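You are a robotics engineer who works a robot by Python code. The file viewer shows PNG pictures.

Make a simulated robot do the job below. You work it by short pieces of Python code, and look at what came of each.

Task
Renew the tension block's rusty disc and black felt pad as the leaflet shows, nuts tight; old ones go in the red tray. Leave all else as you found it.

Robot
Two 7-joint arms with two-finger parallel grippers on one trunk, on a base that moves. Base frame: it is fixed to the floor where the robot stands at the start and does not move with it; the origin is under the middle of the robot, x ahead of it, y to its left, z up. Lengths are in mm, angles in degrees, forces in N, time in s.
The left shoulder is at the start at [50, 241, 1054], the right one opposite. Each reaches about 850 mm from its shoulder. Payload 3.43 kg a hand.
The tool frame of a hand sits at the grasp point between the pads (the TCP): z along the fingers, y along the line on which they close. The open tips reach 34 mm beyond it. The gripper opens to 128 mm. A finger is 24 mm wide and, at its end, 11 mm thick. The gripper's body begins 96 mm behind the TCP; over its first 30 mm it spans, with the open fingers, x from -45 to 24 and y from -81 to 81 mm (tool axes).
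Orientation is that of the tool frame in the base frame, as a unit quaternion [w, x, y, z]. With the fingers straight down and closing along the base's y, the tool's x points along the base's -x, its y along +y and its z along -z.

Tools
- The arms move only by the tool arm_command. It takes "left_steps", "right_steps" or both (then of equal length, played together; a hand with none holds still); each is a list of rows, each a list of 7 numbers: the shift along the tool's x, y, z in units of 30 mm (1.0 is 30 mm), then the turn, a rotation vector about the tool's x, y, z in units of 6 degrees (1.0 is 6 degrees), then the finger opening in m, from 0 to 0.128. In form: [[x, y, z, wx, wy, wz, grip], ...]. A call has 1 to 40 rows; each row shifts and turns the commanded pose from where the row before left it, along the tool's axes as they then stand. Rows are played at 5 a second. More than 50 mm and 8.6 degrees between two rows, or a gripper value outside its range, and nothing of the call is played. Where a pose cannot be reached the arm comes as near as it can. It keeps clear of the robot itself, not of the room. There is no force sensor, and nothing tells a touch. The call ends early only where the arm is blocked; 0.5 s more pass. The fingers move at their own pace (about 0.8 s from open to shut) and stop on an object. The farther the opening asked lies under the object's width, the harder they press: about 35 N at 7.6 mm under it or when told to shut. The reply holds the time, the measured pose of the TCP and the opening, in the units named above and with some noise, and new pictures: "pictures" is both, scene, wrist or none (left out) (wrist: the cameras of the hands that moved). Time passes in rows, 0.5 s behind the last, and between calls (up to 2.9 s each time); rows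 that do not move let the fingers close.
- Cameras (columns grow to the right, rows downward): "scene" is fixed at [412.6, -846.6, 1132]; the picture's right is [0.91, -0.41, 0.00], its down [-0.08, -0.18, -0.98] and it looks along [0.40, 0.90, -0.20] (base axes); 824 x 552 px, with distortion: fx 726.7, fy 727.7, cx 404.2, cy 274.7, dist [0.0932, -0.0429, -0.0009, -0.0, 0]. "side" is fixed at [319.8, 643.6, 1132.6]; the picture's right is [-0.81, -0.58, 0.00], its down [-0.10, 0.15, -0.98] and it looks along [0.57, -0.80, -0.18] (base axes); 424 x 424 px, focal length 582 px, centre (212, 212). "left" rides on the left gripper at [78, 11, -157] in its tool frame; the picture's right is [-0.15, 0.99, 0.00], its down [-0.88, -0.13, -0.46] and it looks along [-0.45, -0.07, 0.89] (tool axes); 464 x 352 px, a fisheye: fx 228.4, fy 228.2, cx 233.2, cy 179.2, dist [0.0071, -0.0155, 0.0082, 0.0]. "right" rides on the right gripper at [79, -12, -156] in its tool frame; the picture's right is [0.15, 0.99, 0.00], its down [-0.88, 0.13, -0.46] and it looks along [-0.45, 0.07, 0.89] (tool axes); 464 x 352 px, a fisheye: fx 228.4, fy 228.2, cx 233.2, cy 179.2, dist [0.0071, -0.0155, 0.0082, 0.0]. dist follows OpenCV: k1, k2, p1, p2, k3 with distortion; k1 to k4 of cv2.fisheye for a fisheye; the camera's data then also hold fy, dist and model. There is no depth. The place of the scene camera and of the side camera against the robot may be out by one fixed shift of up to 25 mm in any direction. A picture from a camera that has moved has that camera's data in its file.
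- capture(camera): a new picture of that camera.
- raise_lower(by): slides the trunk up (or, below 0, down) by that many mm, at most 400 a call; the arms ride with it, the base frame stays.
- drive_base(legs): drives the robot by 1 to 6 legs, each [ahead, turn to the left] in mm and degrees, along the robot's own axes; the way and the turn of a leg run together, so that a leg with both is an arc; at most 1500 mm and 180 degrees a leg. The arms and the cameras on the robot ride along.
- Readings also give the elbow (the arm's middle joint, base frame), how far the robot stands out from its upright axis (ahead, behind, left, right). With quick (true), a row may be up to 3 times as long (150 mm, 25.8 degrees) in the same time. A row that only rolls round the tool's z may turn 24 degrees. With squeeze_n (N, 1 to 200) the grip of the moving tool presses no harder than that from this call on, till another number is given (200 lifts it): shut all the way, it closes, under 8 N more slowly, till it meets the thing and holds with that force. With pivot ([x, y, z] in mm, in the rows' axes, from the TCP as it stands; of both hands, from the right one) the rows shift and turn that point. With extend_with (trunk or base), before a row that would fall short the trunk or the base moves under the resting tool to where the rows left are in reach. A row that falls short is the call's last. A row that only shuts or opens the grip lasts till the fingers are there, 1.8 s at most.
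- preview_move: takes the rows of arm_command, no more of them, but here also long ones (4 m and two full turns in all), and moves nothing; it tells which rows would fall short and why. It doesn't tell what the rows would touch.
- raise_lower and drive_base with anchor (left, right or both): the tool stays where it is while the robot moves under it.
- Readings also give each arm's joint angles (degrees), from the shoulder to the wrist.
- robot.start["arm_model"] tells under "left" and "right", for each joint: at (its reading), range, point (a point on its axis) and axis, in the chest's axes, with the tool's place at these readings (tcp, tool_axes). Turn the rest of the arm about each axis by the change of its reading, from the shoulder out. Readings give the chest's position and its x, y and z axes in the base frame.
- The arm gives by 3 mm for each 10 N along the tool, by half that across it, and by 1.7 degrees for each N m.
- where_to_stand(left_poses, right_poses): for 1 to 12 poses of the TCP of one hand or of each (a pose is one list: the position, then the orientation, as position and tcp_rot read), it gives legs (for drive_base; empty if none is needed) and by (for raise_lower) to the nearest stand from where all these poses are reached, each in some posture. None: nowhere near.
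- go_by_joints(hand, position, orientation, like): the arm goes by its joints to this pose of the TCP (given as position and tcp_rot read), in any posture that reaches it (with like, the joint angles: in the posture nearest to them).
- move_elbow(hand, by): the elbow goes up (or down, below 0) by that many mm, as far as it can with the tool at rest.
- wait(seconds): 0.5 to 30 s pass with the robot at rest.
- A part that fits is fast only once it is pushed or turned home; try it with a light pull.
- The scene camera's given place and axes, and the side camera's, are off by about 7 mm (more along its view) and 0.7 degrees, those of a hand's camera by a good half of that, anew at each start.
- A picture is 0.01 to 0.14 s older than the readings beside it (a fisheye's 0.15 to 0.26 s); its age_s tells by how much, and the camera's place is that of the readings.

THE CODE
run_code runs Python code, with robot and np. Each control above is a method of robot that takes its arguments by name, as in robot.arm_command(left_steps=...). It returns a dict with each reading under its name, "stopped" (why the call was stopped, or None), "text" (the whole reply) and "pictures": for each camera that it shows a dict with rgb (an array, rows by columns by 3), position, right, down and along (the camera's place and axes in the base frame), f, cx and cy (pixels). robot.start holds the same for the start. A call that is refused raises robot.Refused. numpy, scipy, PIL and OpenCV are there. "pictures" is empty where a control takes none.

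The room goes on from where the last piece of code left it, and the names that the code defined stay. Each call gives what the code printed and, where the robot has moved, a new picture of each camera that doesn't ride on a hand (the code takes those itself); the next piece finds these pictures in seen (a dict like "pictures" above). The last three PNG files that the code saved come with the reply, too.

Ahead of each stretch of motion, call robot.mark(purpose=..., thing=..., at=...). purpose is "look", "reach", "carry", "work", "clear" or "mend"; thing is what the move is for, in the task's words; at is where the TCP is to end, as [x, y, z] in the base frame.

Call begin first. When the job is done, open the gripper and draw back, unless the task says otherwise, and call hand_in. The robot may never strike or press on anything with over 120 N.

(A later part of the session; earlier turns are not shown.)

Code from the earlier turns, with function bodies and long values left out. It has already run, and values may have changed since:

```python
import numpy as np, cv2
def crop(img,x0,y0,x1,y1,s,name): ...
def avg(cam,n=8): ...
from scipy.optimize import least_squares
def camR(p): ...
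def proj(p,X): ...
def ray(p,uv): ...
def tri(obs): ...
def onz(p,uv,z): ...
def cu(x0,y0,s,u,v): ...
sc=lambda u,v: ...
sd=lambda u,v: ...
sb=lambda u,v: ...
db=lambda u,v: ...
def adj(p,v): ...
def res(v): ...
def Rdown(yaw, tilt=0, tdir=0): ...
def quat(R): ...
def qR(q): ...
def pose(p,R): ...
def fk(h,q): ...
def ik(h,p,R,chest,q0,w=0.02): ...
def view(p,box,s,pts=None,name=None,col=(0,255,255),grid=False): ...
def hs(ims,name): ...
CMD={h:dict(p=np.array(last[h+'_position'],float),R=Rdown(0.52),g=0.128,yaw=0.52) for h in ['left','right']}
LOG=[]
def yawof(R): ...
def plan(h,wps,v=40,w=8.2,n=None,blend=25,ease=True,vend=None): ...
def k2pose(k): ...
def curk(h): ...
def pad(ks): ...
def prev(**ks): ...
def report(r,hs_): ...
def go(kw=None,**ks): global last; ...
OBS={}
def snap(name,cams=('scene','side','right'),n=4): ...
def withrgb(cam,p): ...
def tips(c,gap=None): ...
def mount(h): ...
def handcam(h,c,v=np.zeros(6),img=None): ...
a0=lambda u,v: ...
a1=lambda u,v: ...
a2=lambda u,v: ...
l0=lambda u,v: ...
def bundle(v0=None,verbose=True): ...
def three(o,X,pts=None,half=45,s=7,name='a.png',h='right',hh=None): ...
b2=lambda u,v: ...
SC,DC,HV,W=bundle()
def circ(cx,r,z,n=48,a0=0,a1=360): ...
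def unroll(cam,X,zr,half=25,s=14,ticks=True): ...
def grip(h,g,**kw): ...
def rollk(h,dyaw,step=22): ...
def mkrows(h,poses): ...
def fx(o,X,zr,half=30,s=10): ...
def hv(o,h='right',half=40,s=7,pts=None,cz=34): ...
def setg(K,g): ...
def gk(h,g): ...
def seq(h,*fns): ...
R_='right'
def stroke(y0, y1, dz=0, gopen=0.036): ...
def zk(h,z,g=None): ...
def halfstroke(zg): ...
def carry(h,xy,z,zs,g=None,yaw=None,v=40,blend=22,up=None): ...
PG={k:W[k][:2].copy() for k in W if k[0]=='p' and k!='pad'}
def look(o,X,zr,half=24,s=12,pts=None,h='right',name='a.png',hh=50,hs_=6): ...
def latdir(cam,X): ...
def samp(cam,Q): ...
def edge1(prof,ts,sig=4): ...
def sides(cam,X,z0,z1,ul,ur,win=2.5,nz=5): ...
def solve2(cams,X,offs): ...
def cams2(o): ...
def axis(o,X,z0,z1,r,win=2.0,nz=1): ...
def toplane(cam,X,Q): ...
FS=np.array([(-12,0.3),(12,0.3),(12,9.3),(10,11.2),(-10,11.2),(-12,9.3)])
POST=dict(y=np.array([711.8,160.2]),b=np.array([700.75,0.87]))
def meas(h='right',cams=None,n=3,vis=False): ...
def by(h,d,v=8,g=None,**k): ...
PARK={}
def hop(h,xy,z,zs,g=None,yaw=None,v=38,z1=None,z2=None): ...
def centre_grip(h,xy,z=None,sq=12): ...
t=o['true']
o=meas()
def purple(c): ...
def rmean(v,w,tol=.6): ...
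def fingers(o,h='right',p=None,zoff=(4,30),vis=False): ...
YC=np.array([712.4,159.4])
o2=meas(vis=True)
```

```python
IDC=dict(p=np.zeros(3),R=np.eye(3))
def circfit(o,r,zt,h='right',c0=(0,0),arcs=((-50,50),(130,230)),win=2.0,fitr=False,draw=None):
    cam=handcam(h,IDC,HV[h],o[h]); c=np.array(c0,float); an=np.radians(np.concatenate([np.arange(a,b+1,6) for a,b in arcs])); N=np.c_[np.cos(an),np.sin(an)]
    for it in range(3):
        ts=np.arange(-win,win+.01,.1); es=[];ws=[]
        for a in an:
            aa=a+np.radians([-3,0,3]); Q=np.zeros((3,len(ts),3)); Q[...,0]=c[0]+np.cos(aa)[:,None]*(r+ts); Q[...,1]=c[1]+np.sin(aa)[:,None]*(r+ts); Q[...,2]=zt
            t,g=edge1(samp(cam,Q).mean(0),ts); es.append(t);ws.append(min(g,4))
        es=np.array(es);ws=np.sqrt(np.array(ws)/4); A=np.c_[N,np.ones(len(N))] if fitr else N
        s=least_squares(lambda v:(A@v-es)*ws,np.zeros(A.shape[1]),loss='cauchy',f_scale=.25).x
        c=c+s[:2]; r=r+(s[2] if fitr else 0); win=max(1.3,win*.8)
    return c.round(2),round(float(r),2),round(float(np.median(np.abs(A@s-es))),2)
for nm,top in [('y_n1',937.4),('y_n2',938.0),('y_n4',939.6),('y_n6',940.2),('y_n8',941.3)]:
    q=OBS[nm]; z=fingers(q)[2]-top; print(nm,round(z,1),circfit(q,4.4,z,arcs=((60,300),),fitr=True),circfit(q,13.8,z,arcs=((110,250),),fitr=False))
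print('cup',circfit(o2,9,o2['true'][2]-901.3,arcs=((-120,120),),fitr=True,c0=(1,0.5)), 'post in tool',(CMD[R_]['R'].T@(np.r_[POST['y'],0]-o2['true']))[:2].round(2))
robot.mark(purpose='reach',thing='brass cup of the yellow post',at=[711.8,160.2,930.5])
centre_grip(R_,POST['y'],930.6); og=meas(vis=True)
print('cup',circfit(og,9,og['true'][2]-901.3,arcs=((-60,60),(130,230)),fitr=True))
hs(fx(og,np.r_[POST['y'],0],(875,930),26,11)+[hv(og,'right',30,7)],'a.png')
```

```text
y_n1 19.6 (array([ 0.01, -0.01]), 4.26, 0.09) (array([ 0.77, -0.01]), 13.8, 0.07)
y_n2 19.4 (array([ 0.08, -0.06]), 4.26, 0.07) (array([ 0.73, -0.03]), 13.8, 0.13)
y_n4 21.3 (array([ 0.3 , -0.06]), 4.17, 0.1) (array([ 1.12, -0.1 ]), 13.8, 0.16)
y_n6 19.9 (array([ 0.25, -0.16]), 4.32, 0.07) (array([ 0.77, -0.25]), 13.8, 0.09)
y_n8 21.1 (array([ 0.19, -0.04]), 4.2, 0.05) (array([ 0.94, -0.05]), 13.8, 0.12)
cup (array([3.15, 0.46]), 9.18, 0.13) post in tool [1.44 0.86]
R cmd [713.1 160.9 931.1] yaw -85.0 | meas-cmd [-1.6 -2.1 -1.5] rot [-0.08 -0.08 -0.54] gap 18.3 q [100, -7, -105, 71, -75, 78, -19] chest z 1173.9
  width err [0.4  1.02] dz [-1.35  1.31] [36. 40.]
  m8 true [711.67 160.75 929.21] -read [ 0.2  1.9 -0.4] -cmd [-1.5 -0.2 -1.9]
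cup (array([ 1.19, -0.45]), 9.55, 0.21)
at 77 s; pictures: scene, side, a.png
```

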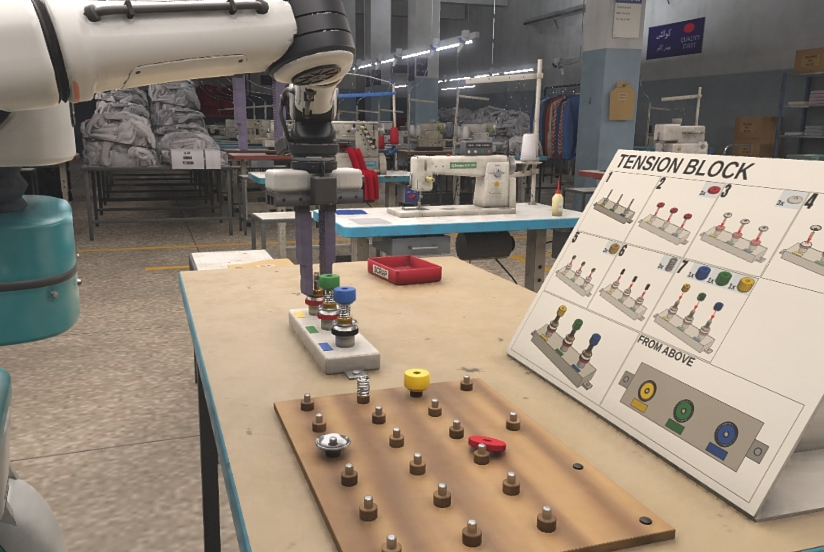

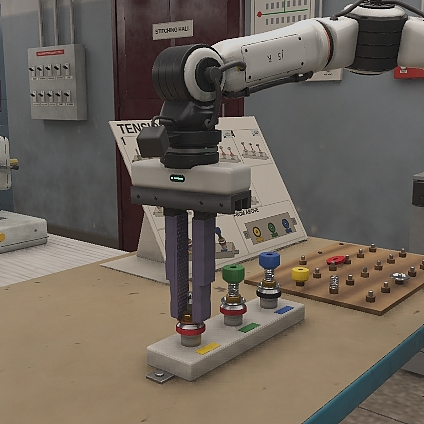

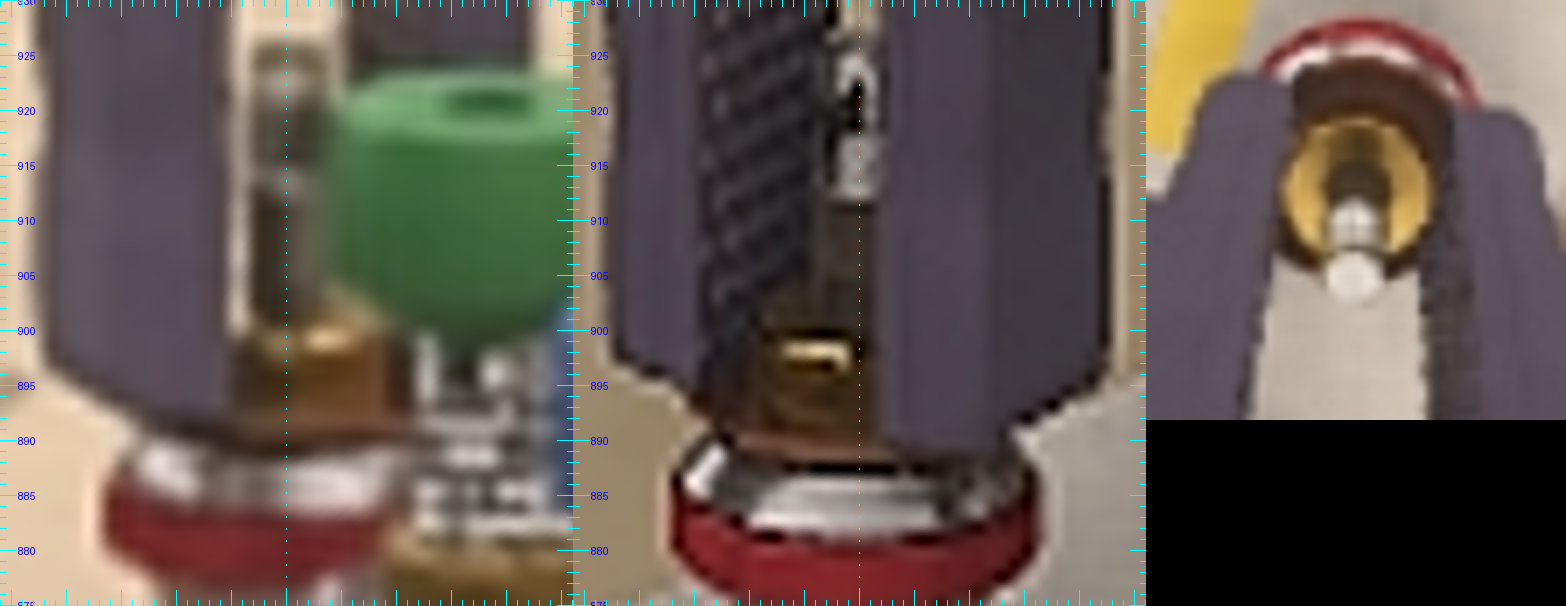

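```python
robot.mark(purpose='carry',thing='brass cup of the yellow post',at=[*PG['p21'].round(1),896])
K=hop(R_,PG['p21']+[2.7,-1.6],912,1000,z2=960); print(K[:,:3].round(0).tolist())
go(right=K); o=meas(vis=True)
print('cup',circfit(o,9,29.2,arcs=((-60,60),(130,230)),fitr=True),circfit(o,4.4,29.2,arcs=((0,359),),fitr=True))
hs(fx(o,np.r_[PG['p21'],0],(843,888),22,14)+[hv(o,'right',30,8)],'a.png')
```

```text
[[713.0, 161.0, 944.0], [713.0, 161.0, 972.0], [714.0, 145.0, 1000.0], [715.0, 107.0, 1000.0], [717.0, 70.0, 1000.0], [719.0, 33.0, 1000.0], [720.0, -4.0, 1000.0], [722.0, -42.0, 1000.0], [724.0, -79.0, 1000.0], [725.0, -116.0, 999.0], [727.0, -152.0, 990.0], [728.0, -185.0, 973.0], [729.0, -208.0, 946.0], [729.0, -208.0, 921.0], [729.0, -208.0, 912.0]]
R cmd [ 729.2 -207.8  912. ] yaw -85.0 | meas-cmd [-2.6 -0.8 -2.4] rot [-0.08 -0.08 -0.54] gap 18.2 q [103, 53, -112, 104, -85, 77, -46] chest z 1174.4
  width err [0.64 0.61] dz [-0.01  0.03] [60. 42.]
  m9 true [ 728.05 -206.63  910.47] -read [1.5 2.  0.9] -cmd [-1.1  1.1 -1.5]
cup (array([ 0.64, -0.02]), 9.08, 0.12) (array([ 0.43, -0.16]), 4.51, 0.08)
at 81 s; pictures: scene, side, a.png
```

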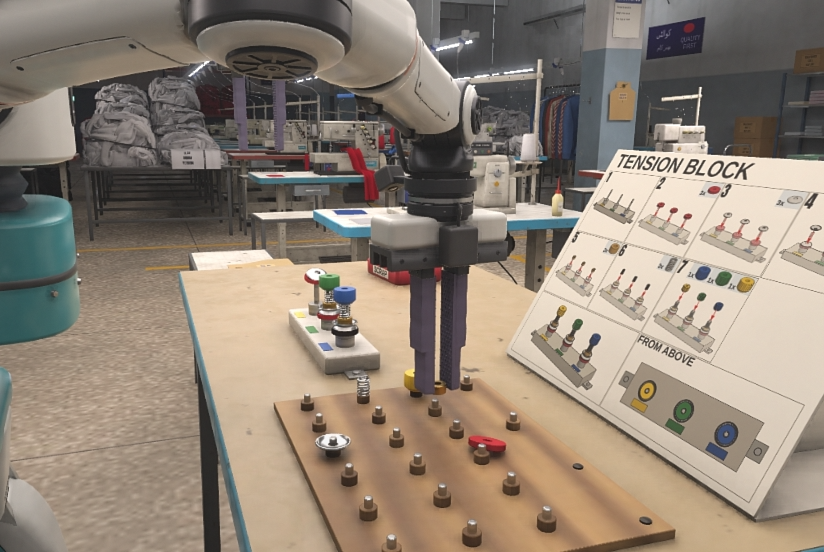

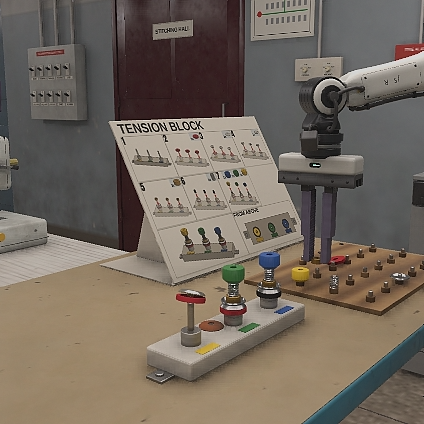

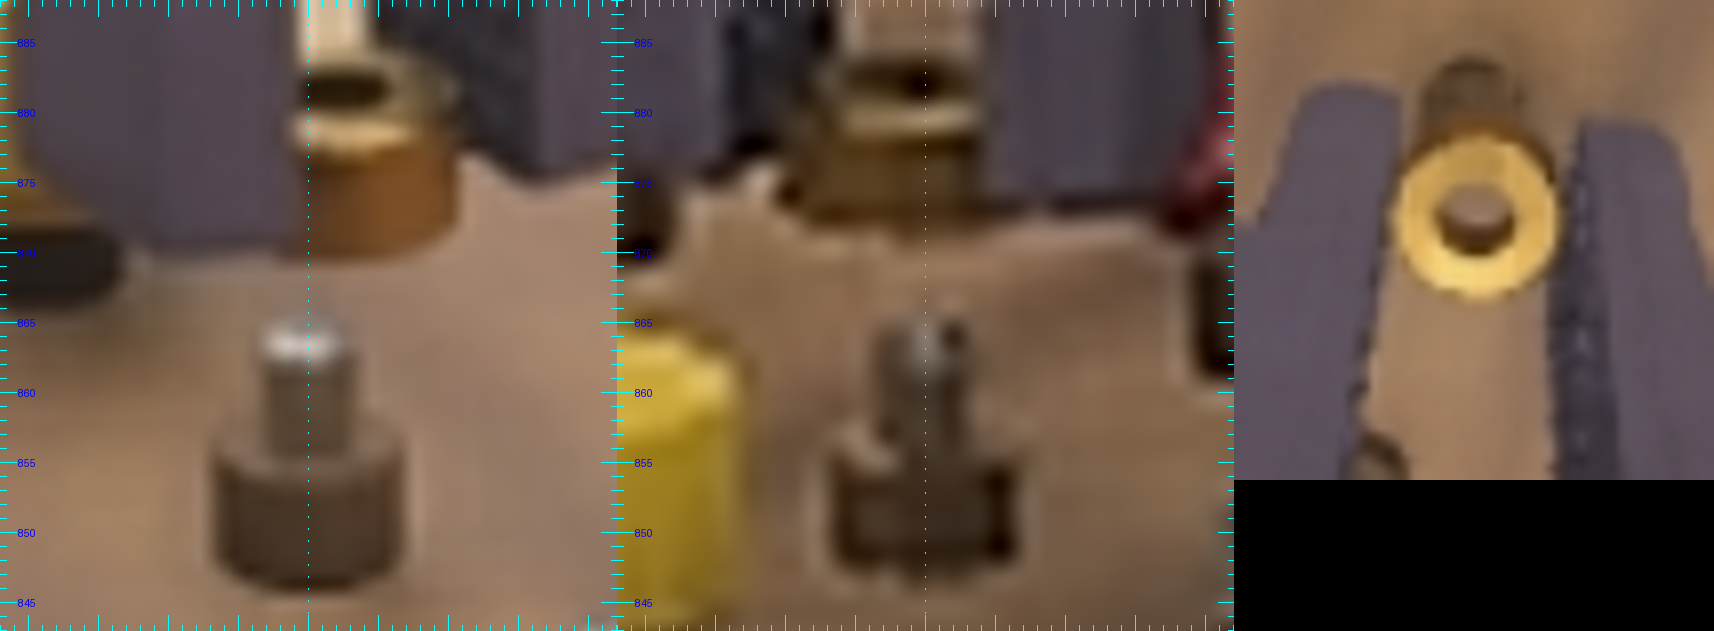

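```python
om=snap('mis0',('scene','side','right','left'),8)
hs([view(withrgb(DC,om['side']),(160,275,250,365),10),view(withrgb(SC,om['scene']),(285,255,360,345),10)],'a.png')
hs(fx(om,np.r_[POST['y'],0],(895,945),25,16),'b.png')
print(LOG[-1][1]['text'])
```

```text
clock: 80.8
left_position: [700.1, 439.6, 1120.5]
left_tcp_rot: [-0.001, 0.708, -0.706, -0.001]
left_finger_gap: 49.9
left_joint angles: [121.4, 63.0, -98.1, 93.4, -74.4, 108.9, -58.3]
left_elbow: [447.5, 568.5, 1253.3]
right_position: [726.6, -208.6, 909.6]
right_tcp_rot: [0.001, 0.679, 0.734, 0.0]
right_finger_gap: 18.2
right_joint angles: [102.6, 53.1, -111.6, 103.5, -85.4, 77.1, -45.6]
right_elbow: [520.5, -414.8, 1211.2]
right joints allow a turn about the tool's z of: [220.0, -120.0]
trunk travel left (down, up): [-346.0, 55.0]
robot x, y, heading: [267.7, 60.5, 0.5]
stands out: [524.0, 280.0, 571.0, 548.0]
chest position: [266.9, 60.7, 1174.4]
chest axes: [[1.0, 0.0085, -0.0001], [-0.0085, 1.0, -0.0001], [0.0001, 0.0001, 1.0]]
at 81 s; pictures: a.png, b.png
```

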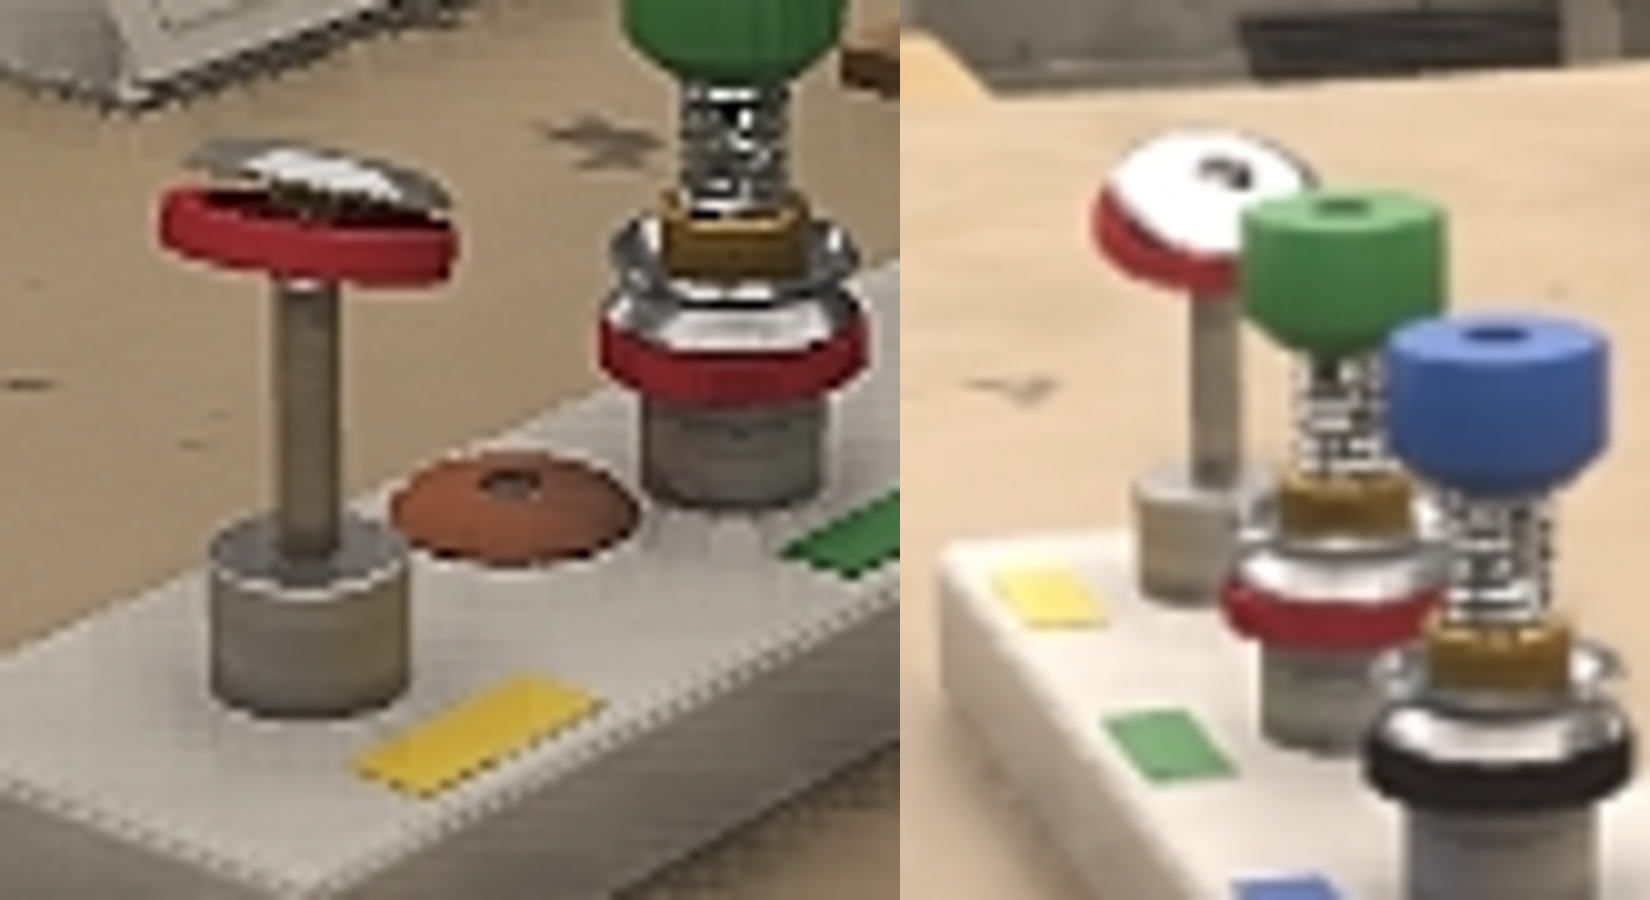

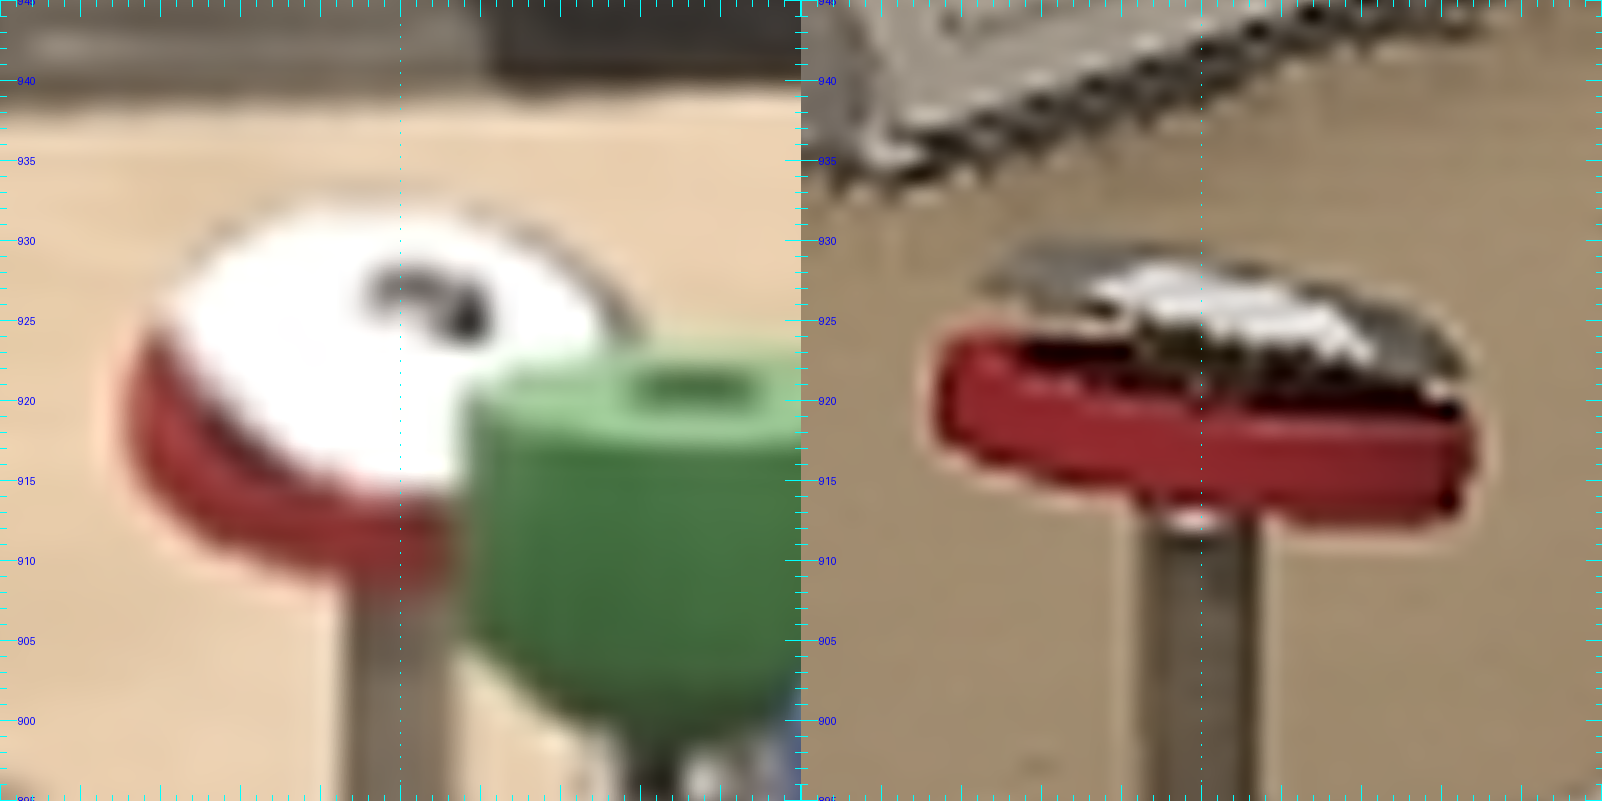

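```python
robot.mark(purpose='carry',thing='brass cup of the yellow post',at=[*PG['p21'].round(1),894.2])
go(right=by(R_,[-1.55,0,-4.5])); o=meas()
err=PG['p21']-o['true'][:2]-np.array([0,0.5]); print(err)
if np.linalg.norm(err)<0.9:
    go(right=by(R_,np.r_[err,894.0-o['true'][2]],v=4)); o=meas()
hs(fx(o,np.r_[PG['p21'],0],(843,888),22,12)+[hv(o,'right',30,8)],'a.png')
```

```text
R cmd [ 727.6 -207.8  907.5] yaw -85.0 | meas-cmd [-2.4 -0.7 -0.7] rot [-0.08 -0.08 -0.54] gap 18.2 q [102, 53, -112, 104, -86, 77, -45] chest z 1174.4
  m10 true [ 725.79 -207.54  907.23] -read [0.6 1.  0.4] -cmd [-1.8  0.2 -0.3]
[0.66239807 0.88600429]
at 81 s; pictures: scene, side, a.png
```

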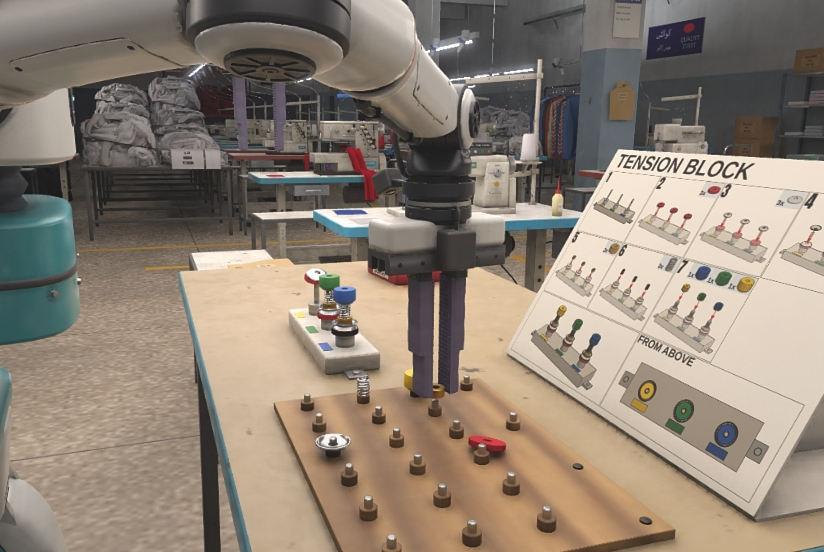

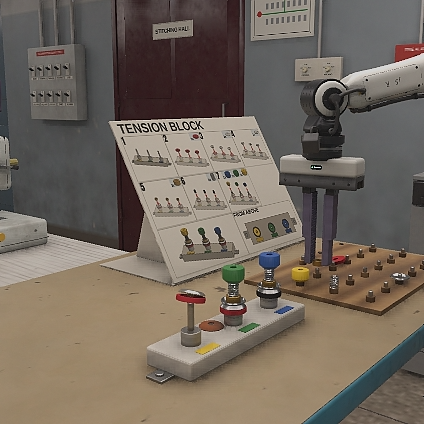

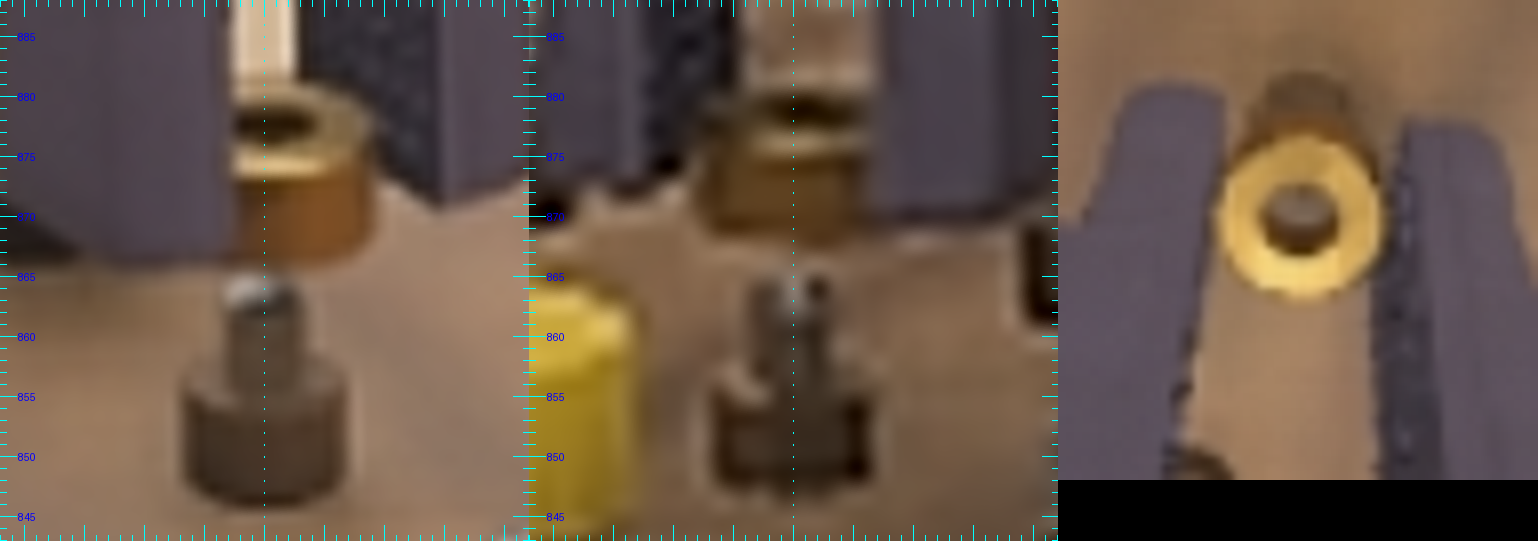

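```python
go(right=seq(R_,lambda:by(R_,[0.55,1.0,-2.5]),lambda:by(R_,[0,0,-10.6],v=4))); o=meas()
hs(fx(o,np.r_[PG['p21'],0],(843,878),22,12)+[hv(o,'right',26,8)],'a.png')
```

```text
R cmd [ 728.2 -206.8  894.4] yaw -85.0 | meas-cmd [-3.2  0.8 -1.2] rot [-0.07 -0.25 -0.54] gap 18.2 q [101, 53, -112, 104, -87, 75, -45] chest z 1174.4
  m11 true [ 725.64 -205.6   894.36] -read [0.6 0.4 1.2] -cmd [-2.5  1.2 -0. ]
at 83 s; pictures: scene, side, a.png
```

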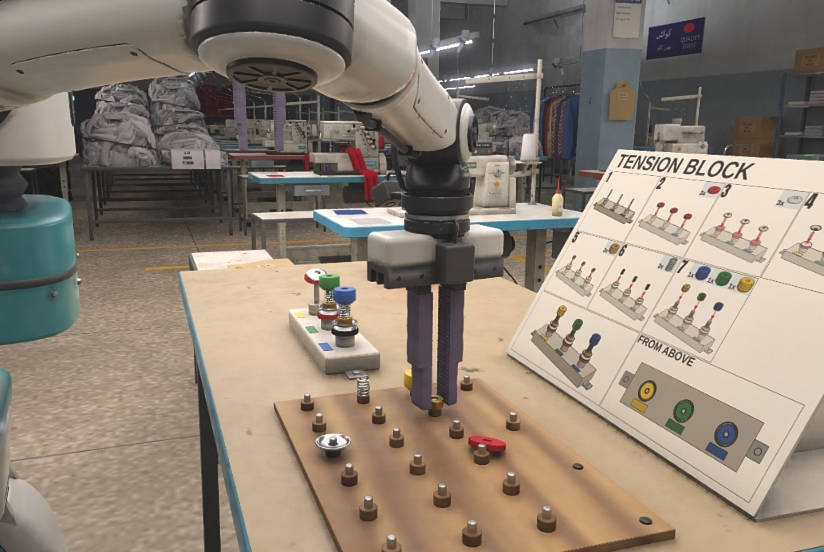

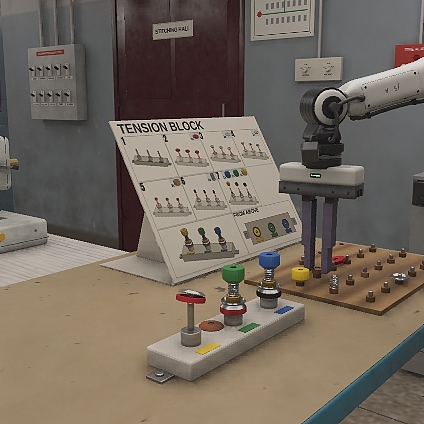

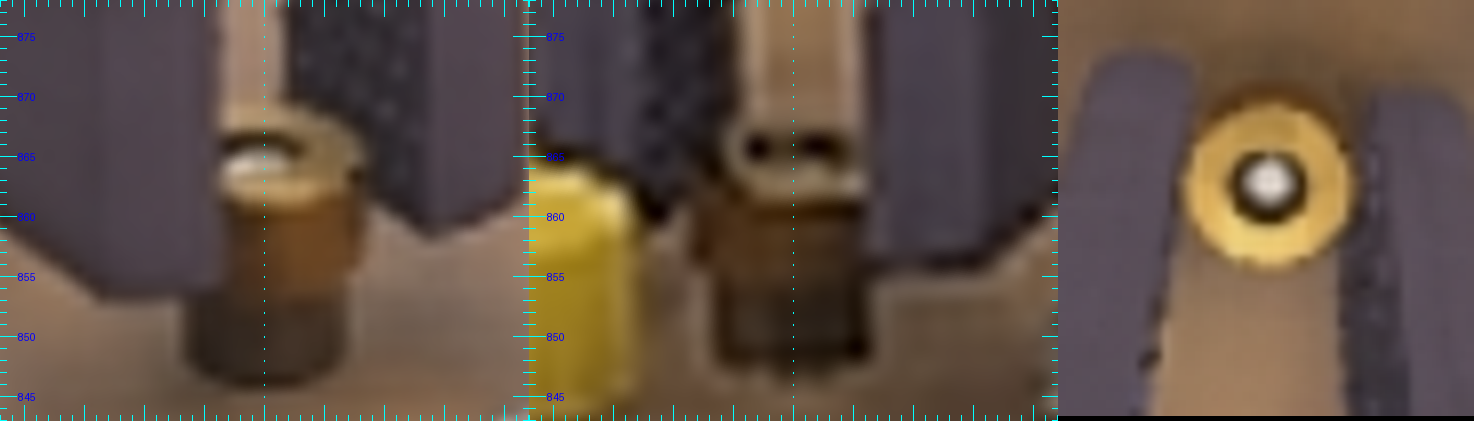

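```python
PARK['ycup']=dict(peg='p21',cmd=CMD[R_]['p'].copy())
robot.mark(purpose='clear',thing='brass cup of the yellow post',at=[726,-206,894])
grip(R_,0.030)
L_='left'
robot.mark(purpose='mend',thing='lower disc and felt pad of the yellow post',at=[711.8,160.2,972])
K=plan(L_,[dict(p=[711.8,160.2,1020],yaw=95,g=0.012,blend=35),dict(p=[711.8,160.2,974])],v=36)
go(left=K); o=meas('left',vis=True)
hs(fx(o,np.r_[POST['y'],0],(905,960),24,12)+[hv(o,'left',40,7)],'a.png')
```

```text
R cmd [ 728.2 -206.8  894.4] yaw -85.0 | meas-cmd [-3.1 -0.  -3.3] rot [-0.08 -0.08 -0.54] gap 30.2 q [101, 53, -112, 104, -87, 75, -45] chest z 1174.3
L cmd [711.8 160.2 974. ] yaw 95.0 | meas-cmd [ 0.  -1.1  1.7] rot [0.24 0.09 0.27] gap 11.6 q [106, 27, -103, 100, -77, 82, -16] chest z 1173.3
  width err [0.82 1.3 ] dz [-0.65  0.43] [ 70. 105.]
  m12 true [712.64 158.53 975.96] -read [ 0.8 -0.6  0.3] -cmd [ 0.8 -1.7  2. ]
at 86 s; pictures: scene, side, a.png
```

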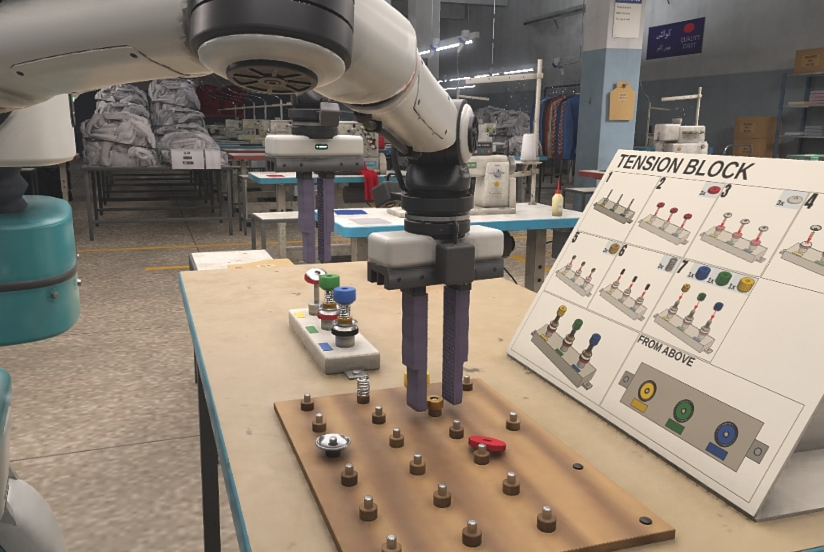

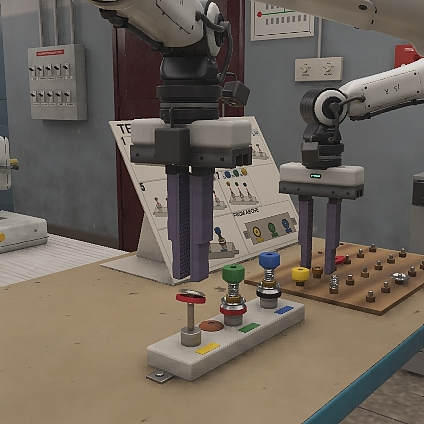

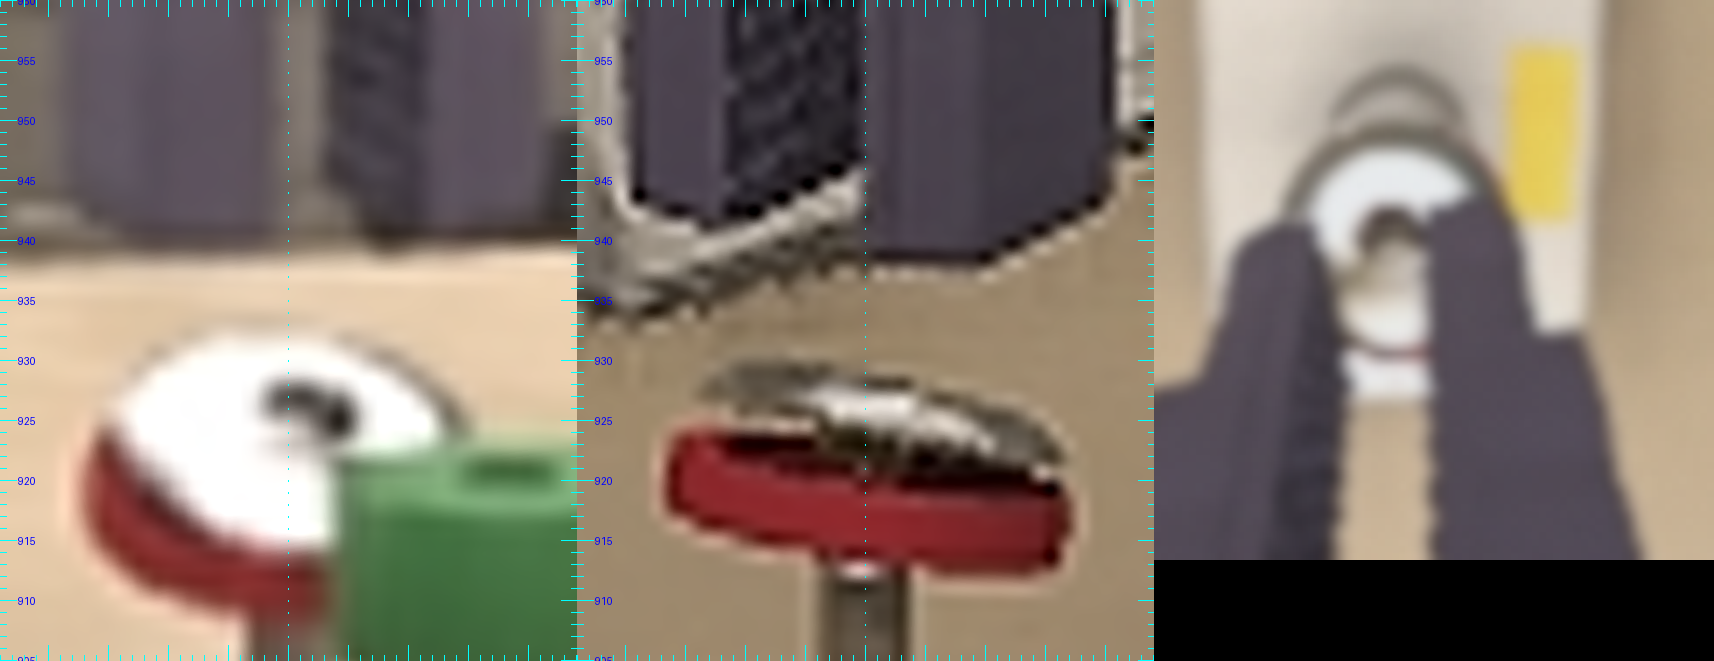

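```python
robot.mark(purpose='mend',thing='lower disc and felt pad of the yellow post',at=[711.8,161,957])
go(left=seq(L_,lambda:by(L_,[-0.9,2.4,-9],v=6),lambda:by(L_,[0,0,-10],v=1.6))); o=meas('left')
hs(fx(o,np.r_[POST['y'],0],(870,940),24,10)+[hv(o,'left',40,7)],'a.png')
```

```text
L cmd [710.9 162.6 955. ] yaw 95.0 | meas-cmd [-0.1 -1.3  6.7] rot [ 0.09 -0.24  0.27] gap 11.6 q [105, 28, -104, 100, -78, 81, -16] chest z 1173.7
  m13 true [712.41 162.04 962.66] -read [1.6 0.7 1. ] -cmd [ 1.5 -0.6  7.7]
at 89 s; pictures: scene, side, a.png
```

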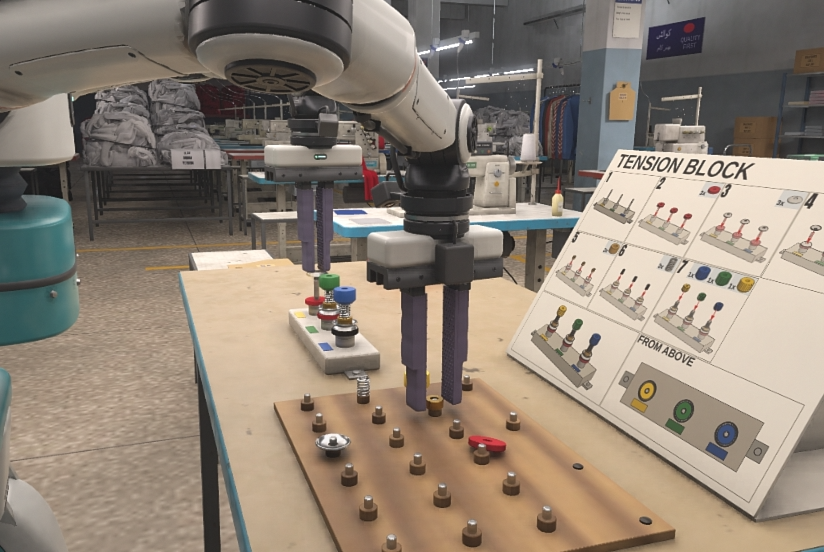

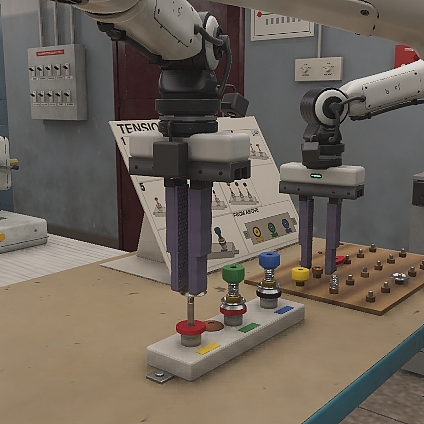

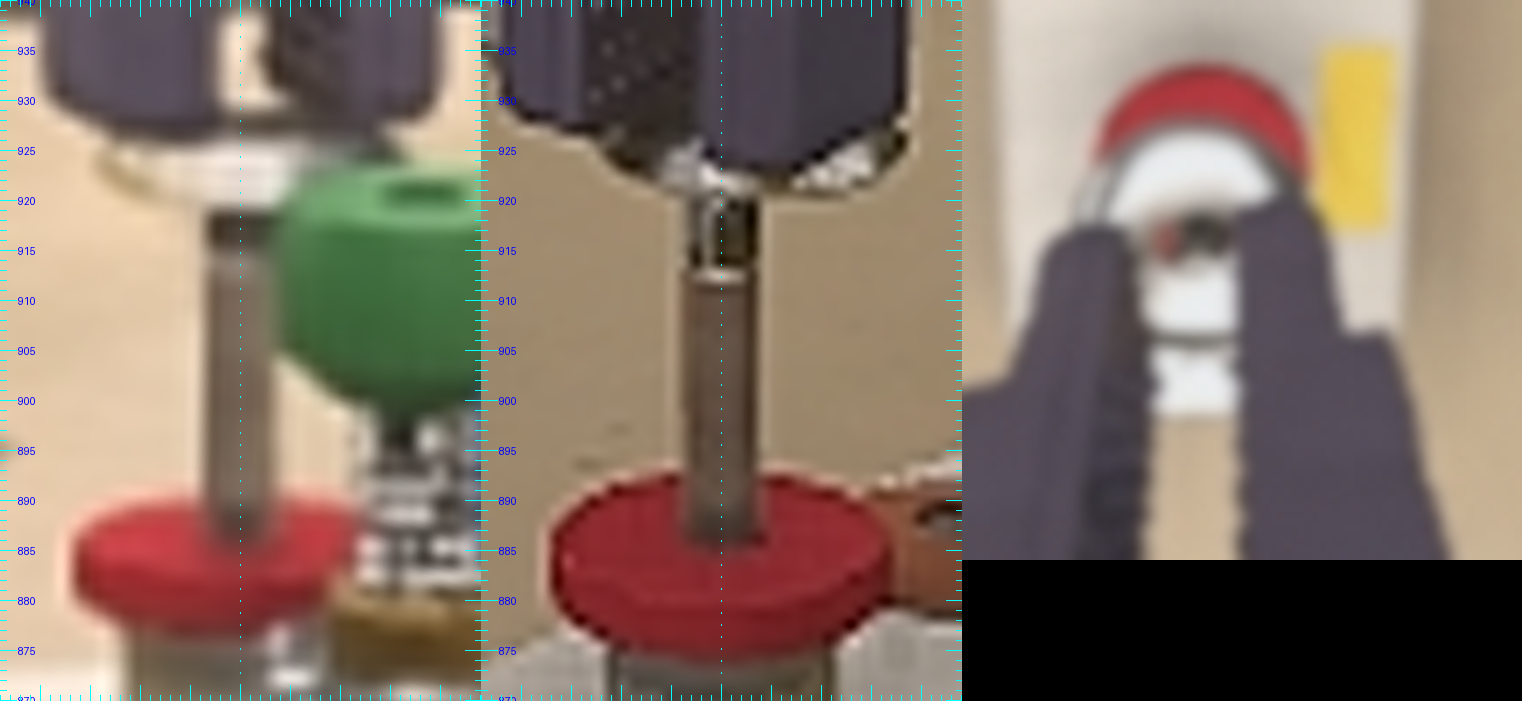

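```python
robot.mark(purpose='mend',thing='lower disc of the yellow post',at=[712.4,166.4,959])
go(left=seq(L_,lambda:by(L_,[0,0.8,2.2],v=1.5),lambda:by(L_,[0,3.6,0],v=0.9))); o=meas('left')
hs(fx(o,np.r_[POST['y'],0],(870,940),24,10)+[hv(o,'left',40,7)],'a.png')
```

```text
L cmd [710.9 167.  957.2] yaw 95.0 | meas-cmd [ 1.9 -4.3  5.6] rot [-0.24 -0.09  0.11] gap 11.6 q [105, 28, -104, 100, -78, 81, -16] chest z 1173.7
  m14 true [712.89 163.78 962.8 ] -read [ 0.1  1.1 -0. ] -cmd [ 2.  -3.2  5.6]
at 90 s; pictures: scene, side, a.png
```

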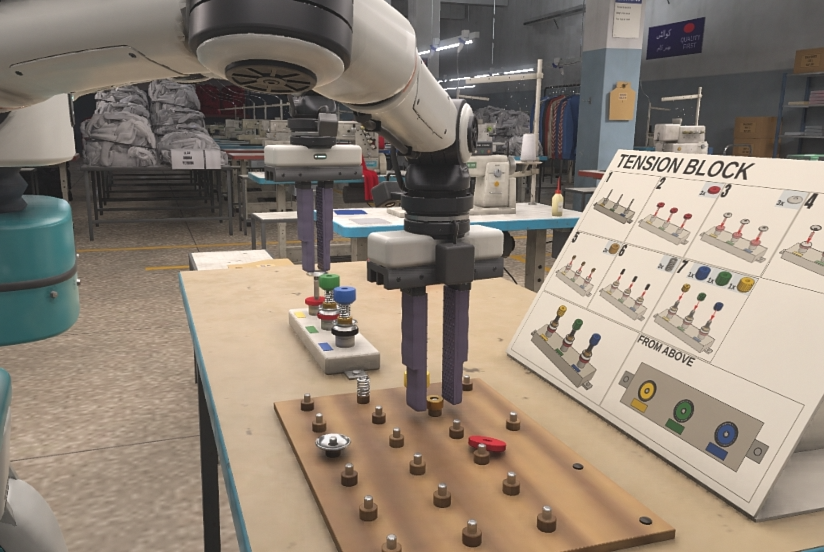

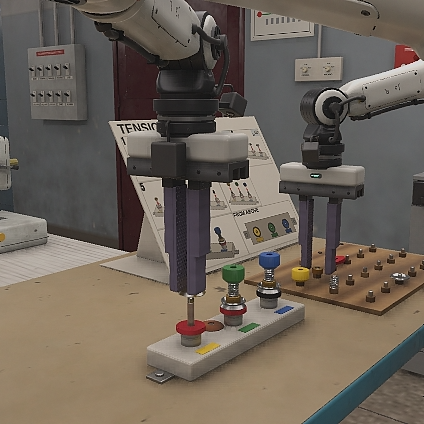

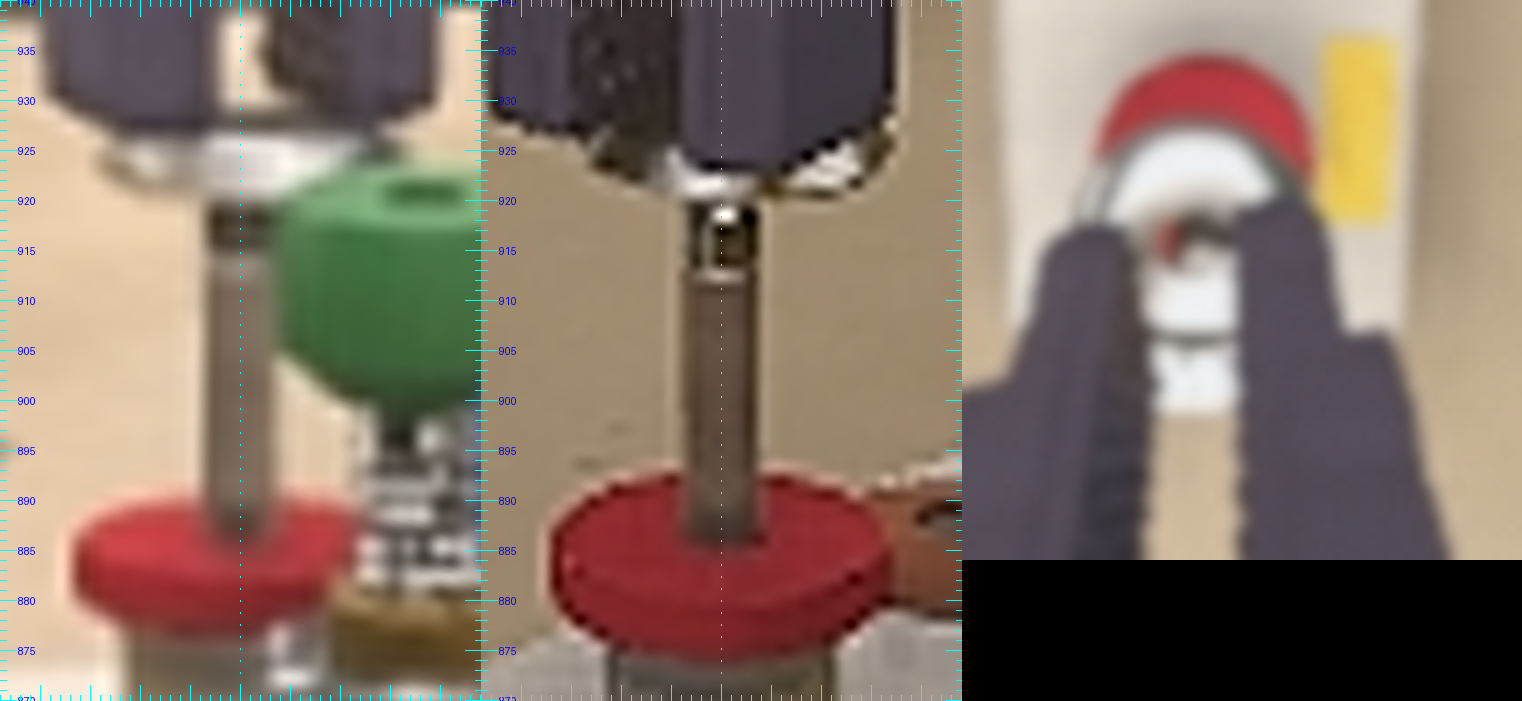

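```python
go(left=by(L_,[-0.4,2.0,1.0],v=0.7)); o=meas('left')
hs(fx(o,np.r_[POST['y'],0],(870,940),24,10)+[hv(o,'left',40,7)],'a.png')
```

```text
L cmd [710.5 169.  958.2] yaw 95.0 | meas-cmd [ 2.  -2.4  2. ] rot [0.08 0.08 0.03] gap 11.6 q [105, 29, -104, 101, -79, 81, -16] chest z 1172.2
  m15 true [711.48 168.38 960.68] -read [-1.   1.8  0.5] -cmd [ 1.  -0.6  2.5]
at 92 s; pictures: scene, side, a.png
```

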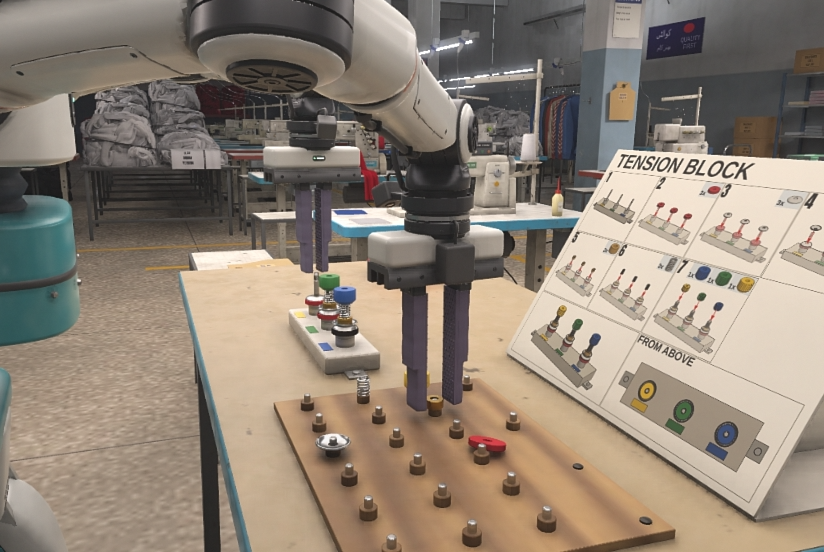

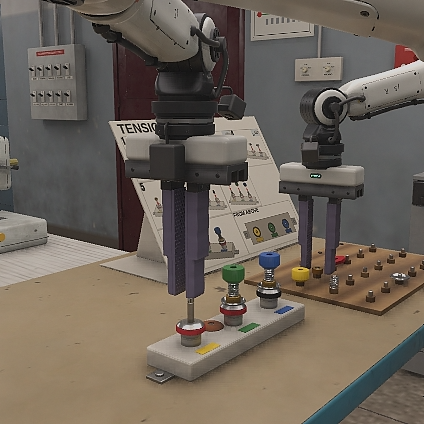

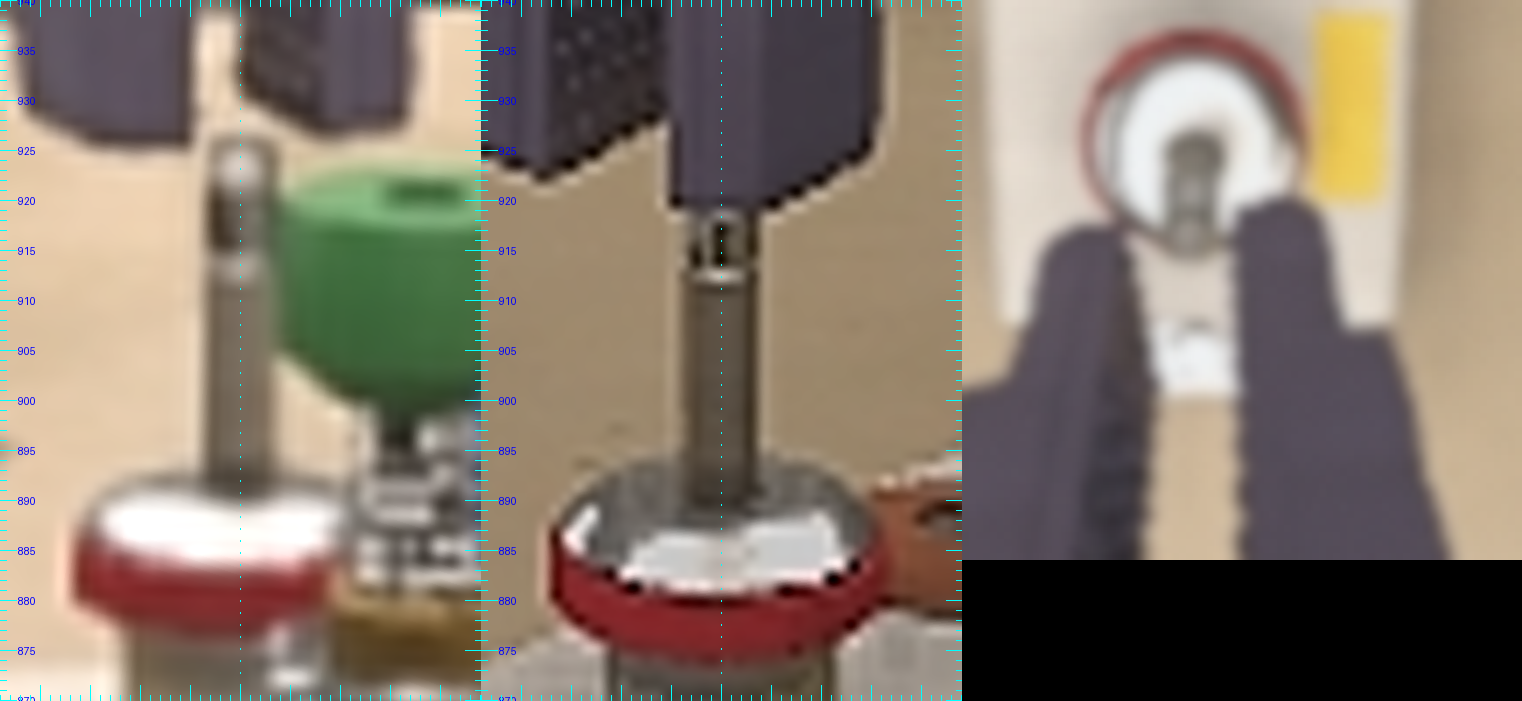

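```python
POST['g']=(POST['y']+POST['b'])/2
rd=onz(DC,cu(160,275,10,511,484),869.3); print('rusty',rd, onz(DC,cu(160,275,10,516,513),865.5), 'green',POST['g'])
view(withrgb(DC,om['side']),(190,310,235,340),20,np.vstack([circ(rd,16,865.5,24),circ(rd,4.5,869.3,12)]),'b.png')
robot.mark(purpose='mend',thing='rusty disc',at=[*rd[:2].round(1),899.5])
K=plan(L_,[dict(p=[710.5,160,972],g=0.030,blend=10),dict(p=[rd[0]-1,rd[1]+1,966],g=0.044,blend=12),dict(p=[rd[0]-1,rd[1]+1,906])],v=22)
print(K[:,[0,1,2,6]].round(3).tolist())
```

```text
rusty [721.27223293 107.09586378 869.3       ] [720.80612247 106.70605714 865.5       ] green [706.275  80.535]
[[710.5, 165.053, 964.252, 0.02], [711.986, 152.157, 971.008, 0.032], [715.774, 131.99, 968.762, 0.038], [719.469, 112.364, 964.583, 0.043], [720.272, 108.096, 945.225, 0.044], [720.272, 108.096, 924.58, 0.044], [720.272, 108.096, 911.161, 0.044], [720.272, 108.096, 906.0, 0.044]]
at 92 s; pictures: b.png
```

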